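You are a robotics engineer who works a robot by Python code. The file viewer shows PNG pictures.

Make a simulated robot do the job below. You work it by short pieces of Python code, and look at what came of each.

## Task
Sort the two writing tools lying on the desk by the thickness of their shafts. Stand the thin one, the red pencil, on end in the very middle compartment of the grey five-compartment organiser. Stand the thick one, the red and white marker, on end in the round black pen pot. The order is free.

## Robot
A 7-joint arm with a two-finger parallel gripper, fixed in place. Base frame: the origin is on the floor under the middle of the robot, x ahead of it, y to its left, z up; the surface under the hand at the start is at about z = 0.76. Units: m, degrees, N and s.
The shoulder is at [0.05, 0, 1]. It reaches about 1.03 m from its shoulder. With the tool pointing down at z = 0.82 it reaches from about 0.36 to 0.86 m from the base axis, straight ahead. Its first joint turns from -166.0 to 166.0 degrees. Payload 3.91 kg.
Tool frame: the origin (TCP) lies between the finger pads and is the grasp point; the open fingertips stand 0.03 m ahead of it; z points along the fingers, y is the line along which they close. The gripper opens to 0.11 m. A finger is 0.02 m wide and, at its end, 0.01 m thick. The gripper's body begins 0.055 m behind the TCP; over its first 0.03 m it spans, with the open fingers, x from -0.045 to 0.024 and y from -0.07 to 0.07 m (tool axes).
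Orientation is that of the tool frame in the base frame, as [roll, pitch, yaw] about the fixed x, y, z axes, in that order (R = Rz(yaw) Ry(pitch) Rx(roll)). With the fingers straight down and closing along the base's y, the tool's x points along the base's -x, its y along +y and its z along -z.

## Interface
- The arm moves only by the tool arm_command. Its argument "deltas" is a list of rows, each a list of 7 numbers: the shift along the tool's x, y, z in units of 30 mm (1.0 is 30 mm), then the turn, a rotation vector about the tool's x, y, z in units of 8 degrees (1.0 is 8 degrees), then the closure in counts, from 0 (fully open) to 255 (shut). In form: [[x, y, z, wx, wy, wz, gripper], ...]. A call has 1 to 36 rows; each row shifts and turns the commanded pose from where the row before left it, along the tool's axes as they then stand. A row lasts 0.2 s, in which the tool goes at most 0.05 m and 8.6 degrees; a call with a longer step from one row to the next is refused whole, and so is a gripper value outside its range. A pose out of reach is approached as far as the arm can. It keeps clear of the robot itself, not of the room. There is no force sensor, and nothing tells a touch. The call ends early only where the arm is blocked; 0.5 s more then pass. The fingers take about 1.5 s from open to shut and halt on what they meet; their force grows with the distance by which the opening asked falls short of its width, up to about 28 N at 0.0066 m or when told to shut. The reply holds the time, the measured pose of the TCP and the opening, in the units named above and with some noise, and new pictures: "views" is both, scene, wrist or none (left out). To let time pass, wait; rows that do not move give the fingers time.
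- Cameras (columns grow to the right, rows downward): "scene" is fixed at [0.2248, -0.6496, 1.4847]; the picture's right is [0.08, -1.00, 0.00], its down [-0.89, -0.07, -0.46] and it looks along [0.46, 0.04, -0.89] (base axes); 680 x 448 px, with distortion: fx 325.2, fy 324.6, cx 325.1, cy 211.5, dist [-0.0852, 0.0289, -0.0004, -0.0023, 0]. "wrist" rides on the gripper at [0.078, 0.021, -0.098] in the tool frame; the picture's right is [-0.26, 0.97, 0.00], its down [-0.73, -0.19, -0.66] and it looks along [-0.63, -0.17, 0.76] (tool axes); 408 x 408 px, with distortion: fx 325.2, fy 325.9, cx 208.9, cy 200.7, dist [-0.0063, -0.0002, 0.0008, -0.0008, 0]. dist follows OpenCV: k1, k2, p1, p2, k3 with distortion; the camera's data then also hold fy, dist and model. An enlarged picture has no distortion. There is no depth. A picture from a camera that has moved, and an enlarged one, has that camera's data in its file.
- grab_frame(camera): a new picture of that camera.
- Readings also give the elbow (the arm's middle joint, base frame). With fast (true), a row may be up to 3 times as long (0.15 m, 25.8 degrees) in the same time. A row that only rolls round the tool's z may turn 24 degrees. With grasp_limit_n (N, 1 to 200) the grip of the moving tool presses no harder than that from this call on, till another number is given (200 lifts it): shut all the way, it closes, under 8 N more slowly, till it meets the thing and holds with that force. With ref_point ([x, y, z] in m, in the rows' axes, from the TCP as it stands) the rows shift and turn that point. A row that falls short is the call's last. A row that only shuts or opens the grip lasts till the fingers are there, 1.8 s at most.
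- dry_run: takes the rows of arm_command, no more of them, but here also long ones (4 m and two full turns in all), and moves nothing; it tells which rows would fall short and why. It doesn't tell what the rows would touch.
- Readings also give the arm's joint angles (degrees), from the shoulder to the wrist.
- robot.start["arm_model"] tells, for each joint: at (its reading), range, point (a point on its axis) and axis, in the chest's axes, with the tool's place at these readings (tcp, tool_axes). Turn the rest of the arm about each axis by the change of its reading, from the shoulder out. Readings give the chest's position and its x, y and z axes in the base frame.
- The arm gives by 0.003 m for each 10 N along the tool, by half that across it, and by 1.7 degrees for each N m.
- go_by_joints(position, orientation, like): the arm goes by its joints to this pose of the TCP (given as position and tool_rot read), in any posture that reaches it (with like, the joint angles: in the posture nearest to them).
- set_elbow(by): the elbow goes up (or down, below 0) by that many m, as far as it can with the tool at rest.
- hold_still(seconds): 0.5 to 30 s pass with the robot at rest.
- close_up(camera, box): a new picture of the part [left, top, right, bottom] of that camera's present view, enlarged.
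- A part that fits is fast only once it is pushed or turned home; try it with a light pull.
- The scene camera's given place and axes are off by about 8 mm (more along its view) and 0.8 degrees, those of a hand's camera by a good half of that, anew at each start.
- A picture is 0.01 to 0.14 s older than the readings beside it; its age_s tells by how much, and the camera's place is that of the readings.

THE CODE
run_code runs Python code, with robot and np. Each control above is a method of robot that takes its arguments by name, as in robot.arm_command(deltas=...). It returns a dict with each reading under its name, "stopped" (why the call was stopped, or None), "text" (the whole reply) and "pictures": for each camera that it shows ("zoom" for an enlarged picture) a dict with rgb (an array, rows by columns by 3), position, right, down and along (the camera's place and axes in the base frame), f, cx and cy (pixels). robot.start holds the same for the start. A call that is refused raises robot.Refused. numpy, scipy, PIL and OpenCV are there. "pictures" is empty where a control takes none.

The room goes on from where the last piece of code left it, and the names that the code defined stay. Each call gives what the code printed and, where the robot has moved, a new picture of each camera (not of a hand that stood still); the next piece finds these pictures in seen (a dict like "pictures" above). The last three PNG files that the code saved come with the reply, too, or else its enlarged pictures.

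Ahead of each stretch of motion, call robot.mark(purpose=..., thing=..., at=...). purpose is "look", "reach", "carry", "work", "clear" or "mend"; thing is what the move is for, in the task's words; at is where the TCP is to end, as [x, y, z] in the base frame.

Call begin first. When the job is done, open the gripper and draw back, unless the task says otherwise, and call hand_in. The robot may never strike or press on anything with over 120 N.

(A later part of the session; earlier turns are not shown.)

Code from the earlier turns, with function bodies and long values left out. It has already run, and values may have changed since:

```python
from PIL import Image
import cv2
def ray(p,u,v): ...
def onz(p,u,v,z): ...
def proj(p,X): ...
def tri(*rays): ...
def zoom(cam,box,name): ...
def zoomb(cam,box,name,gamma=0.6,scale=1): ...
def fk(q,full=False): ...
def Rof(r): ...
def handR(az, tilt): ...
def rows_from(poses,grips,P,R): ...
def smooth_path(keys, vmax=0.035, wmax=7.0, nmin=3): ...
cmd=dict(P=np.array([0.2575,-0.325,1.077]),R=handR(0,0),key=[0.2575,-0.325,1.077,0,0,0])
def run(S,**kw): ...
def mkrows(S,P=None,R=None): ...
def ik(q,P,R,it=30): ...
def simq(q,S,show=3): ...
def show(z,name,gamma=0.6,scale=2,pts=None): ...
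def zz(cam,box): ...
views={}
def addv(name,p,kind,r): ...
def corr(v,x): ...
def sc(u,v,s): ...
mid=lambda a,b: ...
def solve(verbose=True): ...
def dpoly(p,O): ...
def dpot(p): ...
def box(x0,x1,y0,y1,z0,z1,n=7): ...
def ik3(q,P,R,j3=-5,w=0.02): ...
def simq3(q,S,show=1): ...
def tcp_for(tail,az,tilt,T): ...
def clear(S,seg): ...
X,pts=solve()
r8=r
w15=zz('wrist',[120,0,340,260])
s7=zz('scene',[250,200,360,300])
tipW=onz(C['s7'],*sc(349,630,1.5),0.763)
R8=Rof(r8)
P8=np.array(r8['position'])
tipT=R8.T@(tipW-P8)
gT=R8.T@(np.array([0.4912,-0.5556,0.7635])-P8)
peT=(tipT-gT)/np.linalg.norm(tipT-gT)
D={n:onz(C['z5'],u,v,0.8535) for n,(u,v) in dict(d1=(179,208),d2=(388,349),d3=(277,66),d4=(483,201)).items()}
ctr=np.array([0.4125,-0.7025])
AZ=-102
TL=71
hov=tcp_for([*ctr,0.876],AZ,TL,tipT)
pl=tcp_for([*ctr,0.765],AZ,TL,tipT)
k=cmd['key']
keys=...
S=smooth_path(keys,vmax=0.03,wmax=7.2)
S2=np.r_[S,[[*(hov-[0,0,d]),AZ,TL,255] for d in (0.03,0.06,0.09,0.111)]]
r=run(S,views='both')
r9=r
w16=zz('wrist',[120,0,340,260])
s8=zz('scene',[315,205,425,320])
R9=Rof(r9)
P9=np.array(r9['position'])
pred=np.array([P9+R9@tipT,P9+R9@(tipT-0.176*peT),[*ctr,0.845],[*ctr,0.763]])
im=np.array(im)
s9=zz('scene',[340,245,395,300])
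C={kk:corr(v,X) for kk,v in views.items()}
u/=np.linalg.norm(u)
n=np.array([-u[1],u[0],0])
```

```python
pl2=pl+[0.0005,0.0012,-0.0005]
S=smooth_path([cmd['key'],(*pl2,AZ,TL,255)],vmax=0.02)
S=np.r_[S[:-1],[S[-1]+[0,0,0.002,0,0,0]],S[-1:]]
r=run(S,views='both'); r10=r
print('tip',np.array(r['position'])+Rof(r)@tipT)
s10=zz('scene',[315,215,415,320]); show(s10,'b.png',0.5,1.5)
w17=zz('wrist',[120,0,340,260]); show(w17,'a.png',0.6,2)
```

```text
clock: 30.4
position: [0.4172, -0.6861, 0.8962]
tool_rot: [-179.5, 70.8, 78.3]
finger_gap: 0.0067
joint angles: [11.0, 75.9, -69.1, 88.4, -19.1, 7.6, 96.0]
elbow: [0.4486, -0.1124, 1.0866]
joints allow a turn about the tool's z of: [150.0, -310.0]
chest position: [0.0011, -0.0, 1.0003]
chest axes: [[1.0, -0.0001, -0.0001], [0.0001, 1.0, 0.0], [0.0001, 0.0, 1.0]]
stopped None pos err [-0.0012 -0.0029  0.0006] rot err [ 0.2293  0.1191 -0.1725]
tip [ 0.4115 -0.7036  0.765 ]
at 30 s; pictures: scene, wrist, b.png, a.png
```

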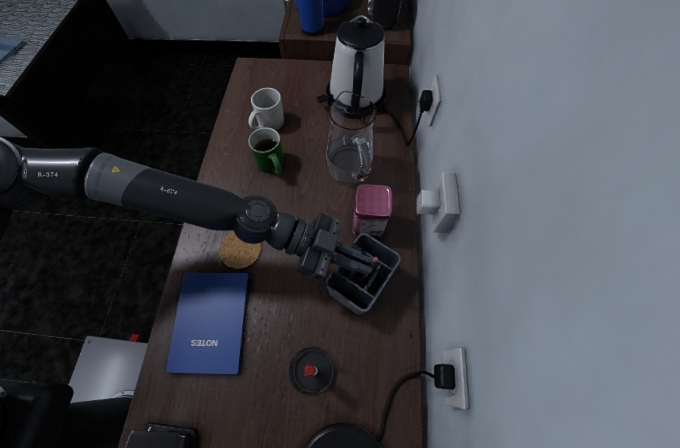

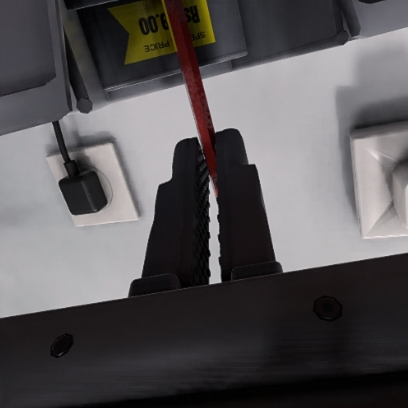

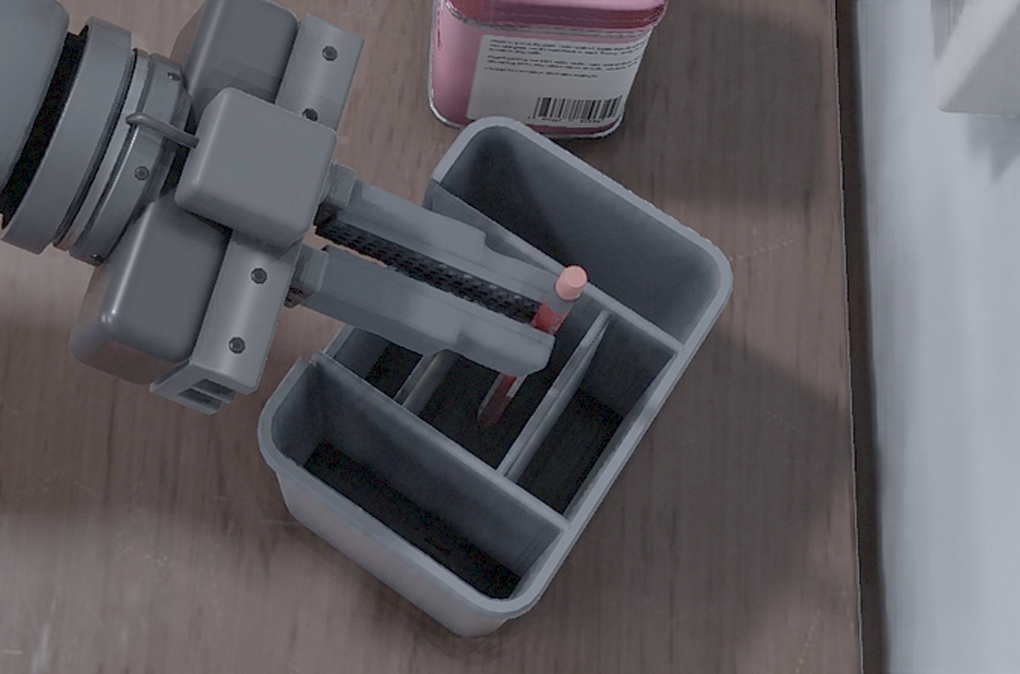

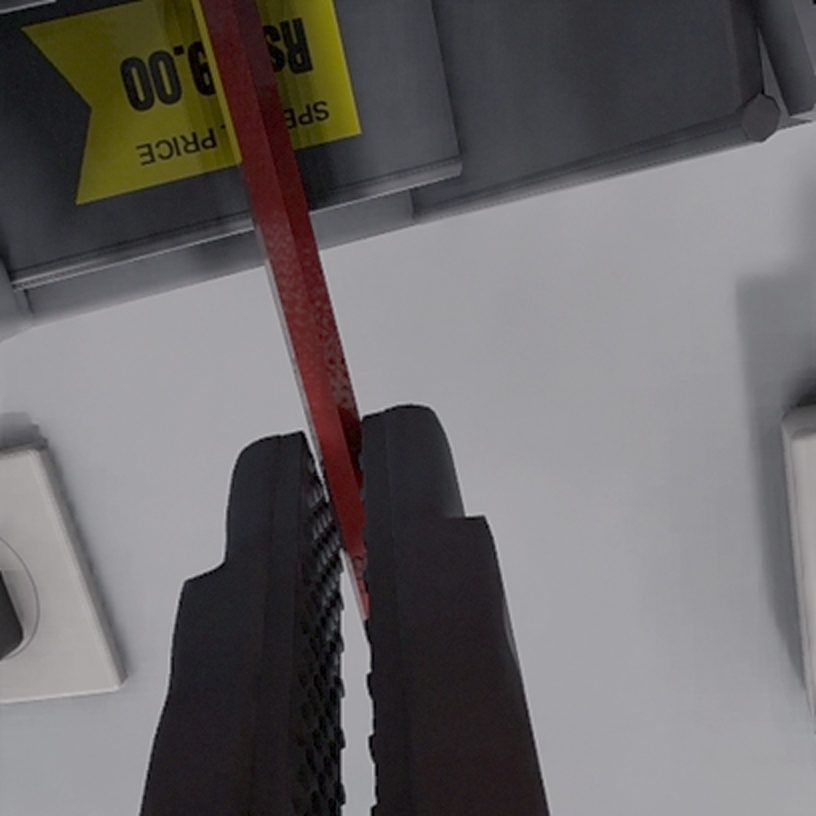

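```python
k=np.array(cmd['key'])
h=np.array([np.cos(np.radians(AZ)),np.sin(np.radians(AZ)),0])
end=k[:3]-0.16*h+[0,0,0.12]
robot.mark(purpose='clear',thing='red pencil',at=[float(v) for v in end])
r=run(np.array([[*k[:5],170]]),views='both')
s11=zz('scene',[315,215,415,320]); show(s11,'b.png',0.5,1.5)
```

```text
clock: 31.4
position: [0.4188, -0.6848, 0.895]
tool_rot: [-179.5, 70.8, 78.4]
finger_gap: 0.0368
joint angles: [10.8, 75.9, -69.1, 88.5, -19.1, 7.5, 96.1]
elbow: [0.4454, -0.1145, 1.0882]
joints allow a turn about the tool's z of: [150.0, -310.0]
chest position: [0.0011, -0.0, 1.0003]
chest axes: [[1.0, -0.0001, -0.0001], [0.0001, 1.0, 0.0], [0.0001, 0.0, 1.0]]
stopped None pos err [ 0.0004 -0.0016 -0.0006] rot err [ 0.2292  0.1193 -0.0725]
at 32 s; pictures: scene, wrist, b.png
```

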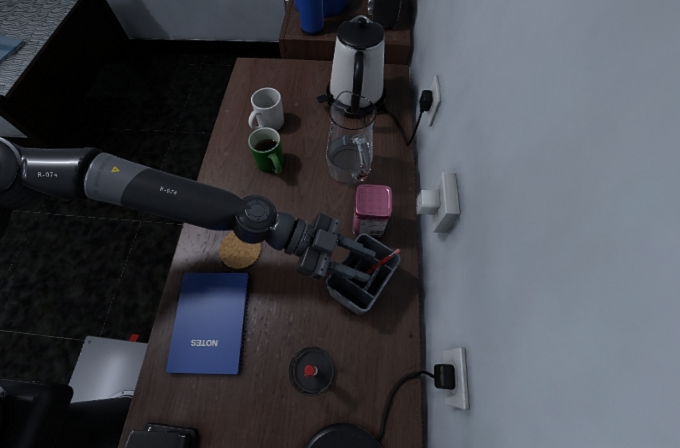

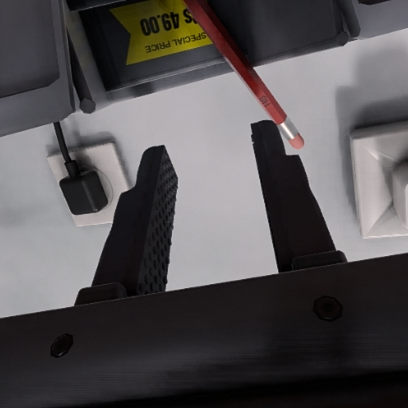

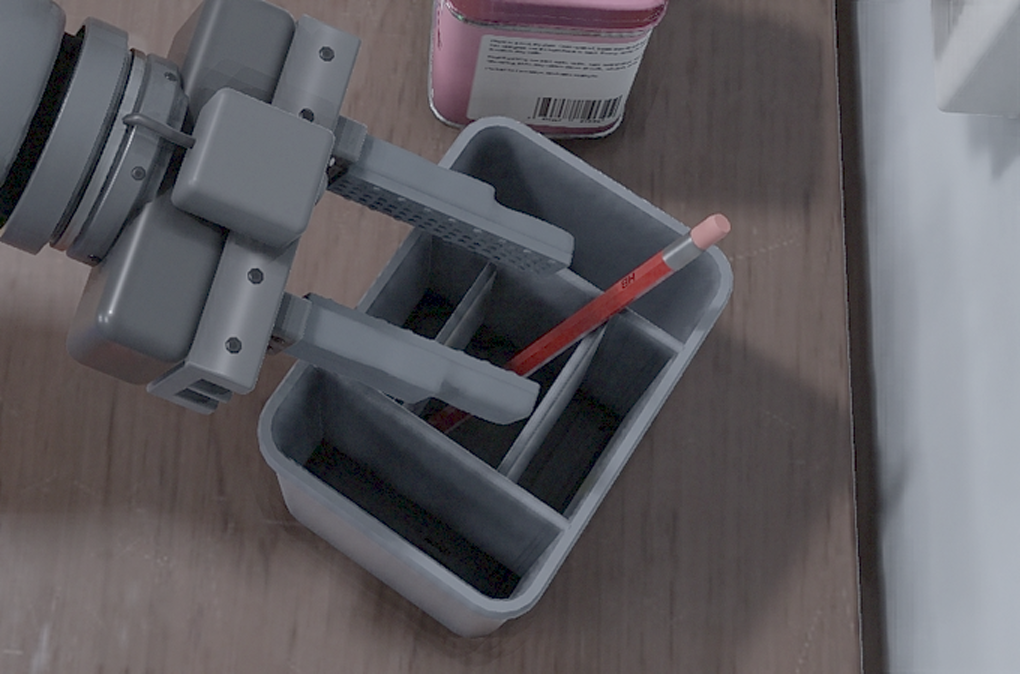

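```python
k=np.array(cmd['key'])
keys=[list(k),(*(k[:3]-0.05*h+[0,0,0.025]),AZ,TL-2,150),(*end,AZ+4,52,0)]
S=smooth_path(keys,vmax=0.03,wmax=7); print(len(S)); simq(r['joint angles'],S,3)
r=run(S,views='both'); r12=r
s12=zz('scene',[315,215,415,320]); show(s12,'a.png',0.45,1.5)
s13=zz('scene',[270,330,355,410]); show(s13,'b.png',0.5,1.5)
```

```text
9
[   0.421   -0.672    0.9   -102.      70.764] [  9.  75. -69.  90. -19.   8.  96.] 1.7 [ 0.45 -0.1   1.09]
[   0.435   -0.607    0.94  -101.724   66.645] [  2.  65. -68.  98. -21.  11.  92.] 4.4 [ 0.44 -0.05  1.16]
[  0.448  -0.546   0.993 -99.302  56.814] [ -1.  47. -62. 102. -24.  19.  82.] 6.7 [ 0.37 -0.03  1.27]
[  0.452  -0.527   1.016 -98.     52.   ] [ -0.  39. -57. 102. -24.  24.  77.] 2.3 [ 0.33 -0.03  1.31]
clock: 33.8
position: [0.4502, -0.5286, 1.0159]
tool_rot: [-179.8, 52.1, 82.1]
finger_gap: 0.1096
joint angles: [0.2, 38.8, -56.6, 101.8, -26.0, 24.3, 78.6]
elbow: [0.331, -0.0333, 1.3132]
joints allow a turn about the tool's z of: [160.0, -280.0]
chest position: [0.001, -0.0001, 1.0003]
chest axes: [[1.0, -0.0001, 0.0], [0.0001, 1.0, 0.0001], [0.0, -0.0001, 1.0]]
stopped None pos err [-0.0015 -0.0019  0.0003] rot err [-0.082   0.1356 -0.0577]
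at 34 s; pictures: scene, wrist, a.png, b.png
```

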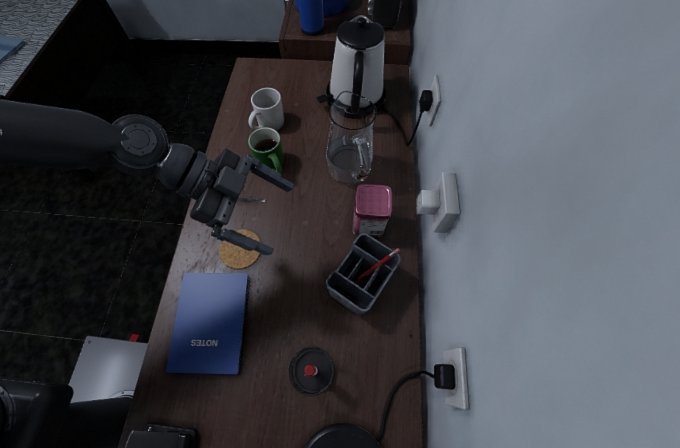

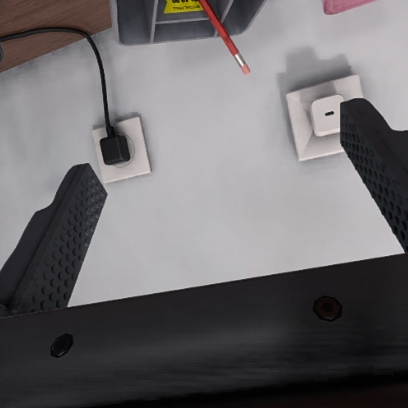

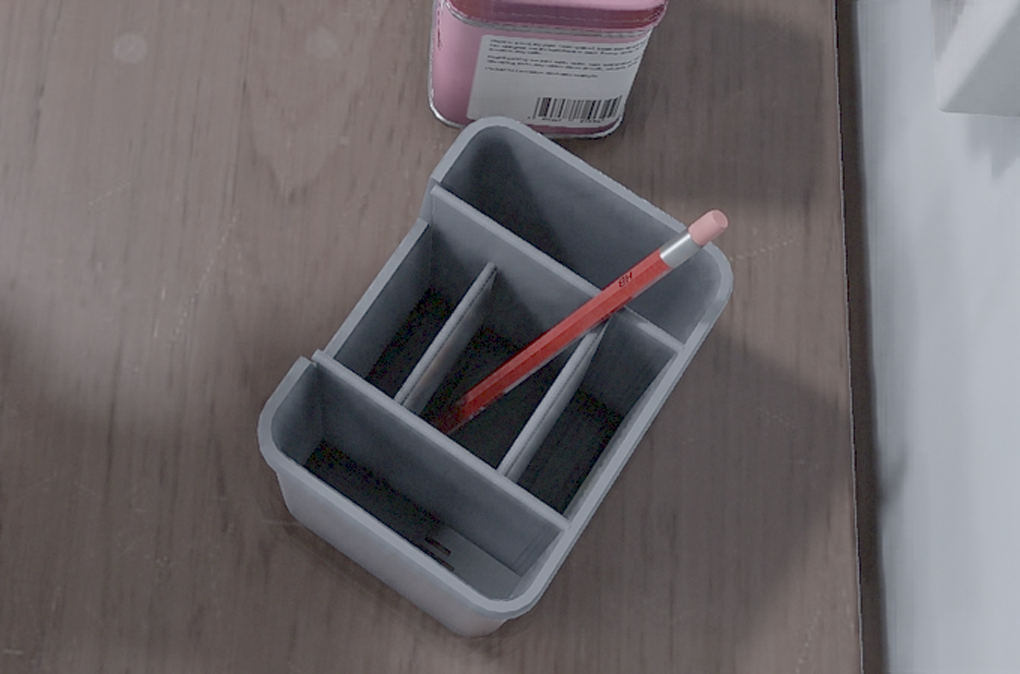

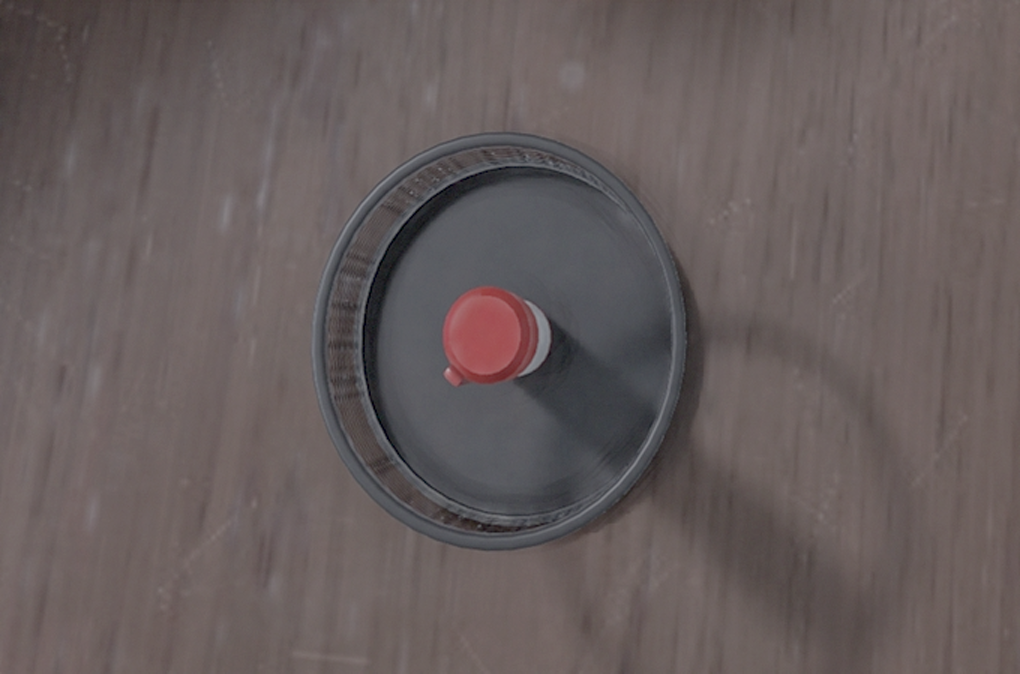

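```python
r=robot.hold_still(seconds=2.0)
s14=zz('scene',[315,215,415,320]); show(s14,'a.png',0.45,1.5)
w18=zz('wrist',[150,0,270,100]); show(w18,'b.png',0.6,2)
addv('s14',s14,'s',r); addv('w18',w18,'w',r)
def pink(z,box):
    a=z['rgb'].astype(float); m=(a[...,0]>1.25*a[...,1])&(a[...,1]>0.5*a[...,0])&(a[...,0]>70)
    mm=np.zeros_like(m); mm[box[1]:box[3],box[0]:box[2]]=True; v,u=np.nonzero(m&mm); return u.mean(),v.mean(),len(u)
for z in (s11,s12,s14): print(pink(z,(450,125,500,175)))
print(pink(w18,(270,190,380,290)))
```

```text
(np.float64(473.0558510638298), np.float64(153.0904255319149), 376)
(np.float64(471.38858695652175), np.float64(150.5951086956522), 368)
(np.float64(471.3702702702703), np.float64(150.6216216216216), 370)
(np.float64(321.43407960199005), np.float64(264.2562189054726), 804)
at 36 s; pictures: scene, wrist, a.png, b.png
```

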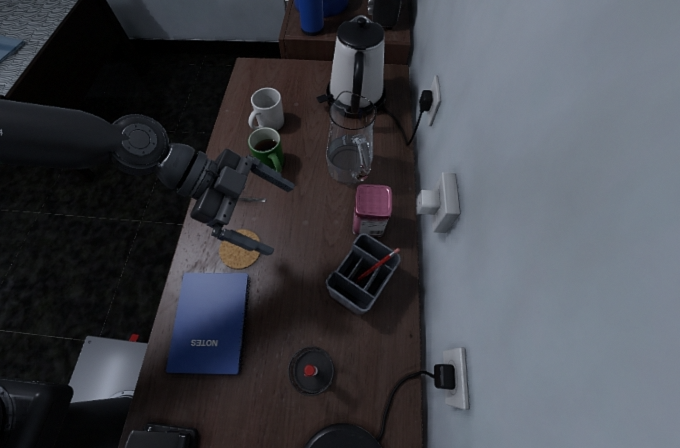

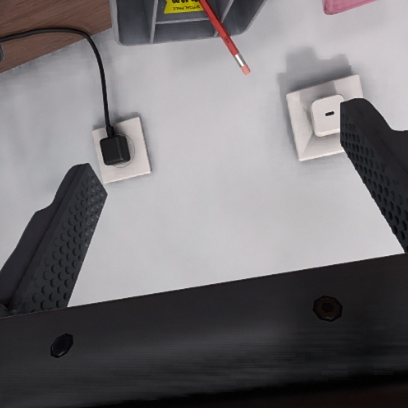

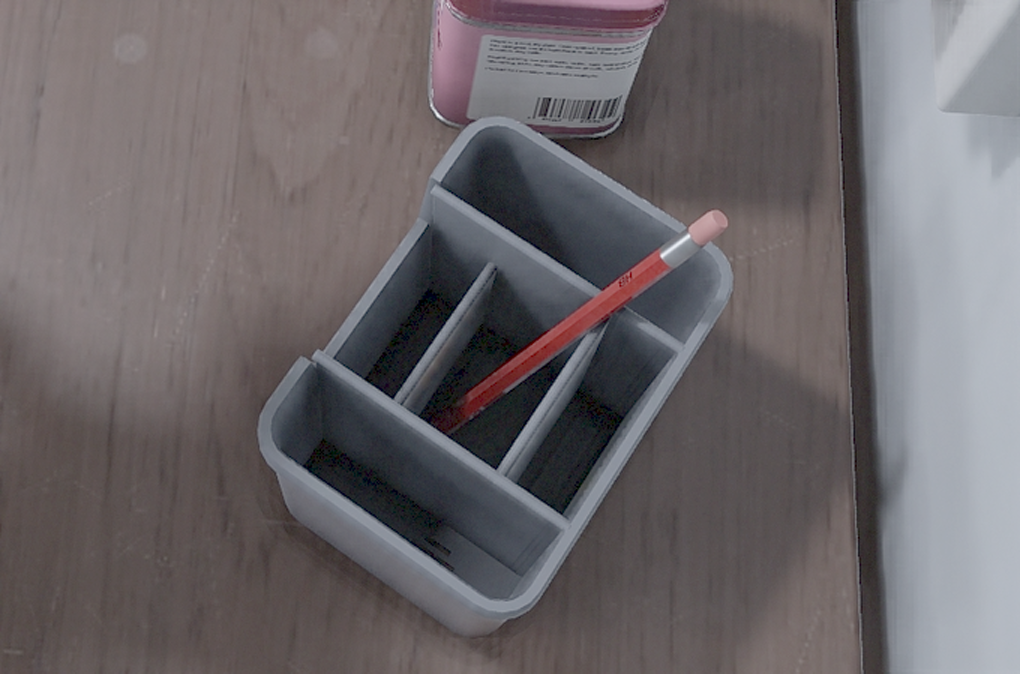

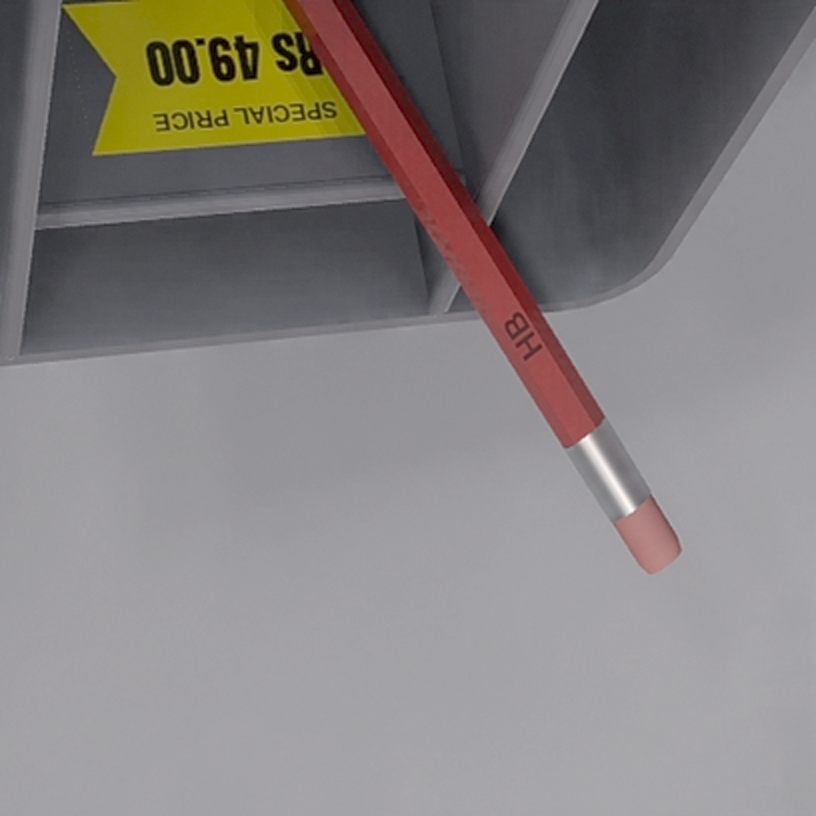

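```python
C={kk:corr(v,X) for kk,v in views.items()}
def plane(c,a,b):
    o,d1=ray(c,*a);_,d2=ray(c,*b); n=np.cross(d1,d2); return n/np.linalg.norm(n)
n1=plane(C['s14'],sc(665,256,1.5),sc(470,405,1.5)); n2=plane(C['w18'],sc(585,434,2),sc(325,5,2))
ax=np.cross(n1,n2); ax/=np.linalg.norm(ax); ax*=np.sign(ax[2]); print(ax,'lean',np.degrees(np.arccos(ax[2])))
F,e=tri(ray(C['s14'],*sc(665,256,1.5)),ray(C['w18'],*sc(585,434,2))); print(F,e)
tip=F-0.1518*ax; print('tip',tip,'rel centre (long, short)',(tip[:2]-ctr)@n[:2],(tip[:2]-ctr)@u[:2])
```

```text
[ 0.2747 -0.5058  0.8177] lean 35.140915271173434
[ 0.4381 -0.7482  0.886 ] [5.832853647945332e-05, 5.832853647930708e-05]
tip [ 0.3963 -0.6714  0.7619] rel centre (long, short) -0.029811648358643597 -0.018361568933512443
at 36 s; pictures: none, as the robot has not moved
```

Request:
hand_in()

```text
Handed in.
```

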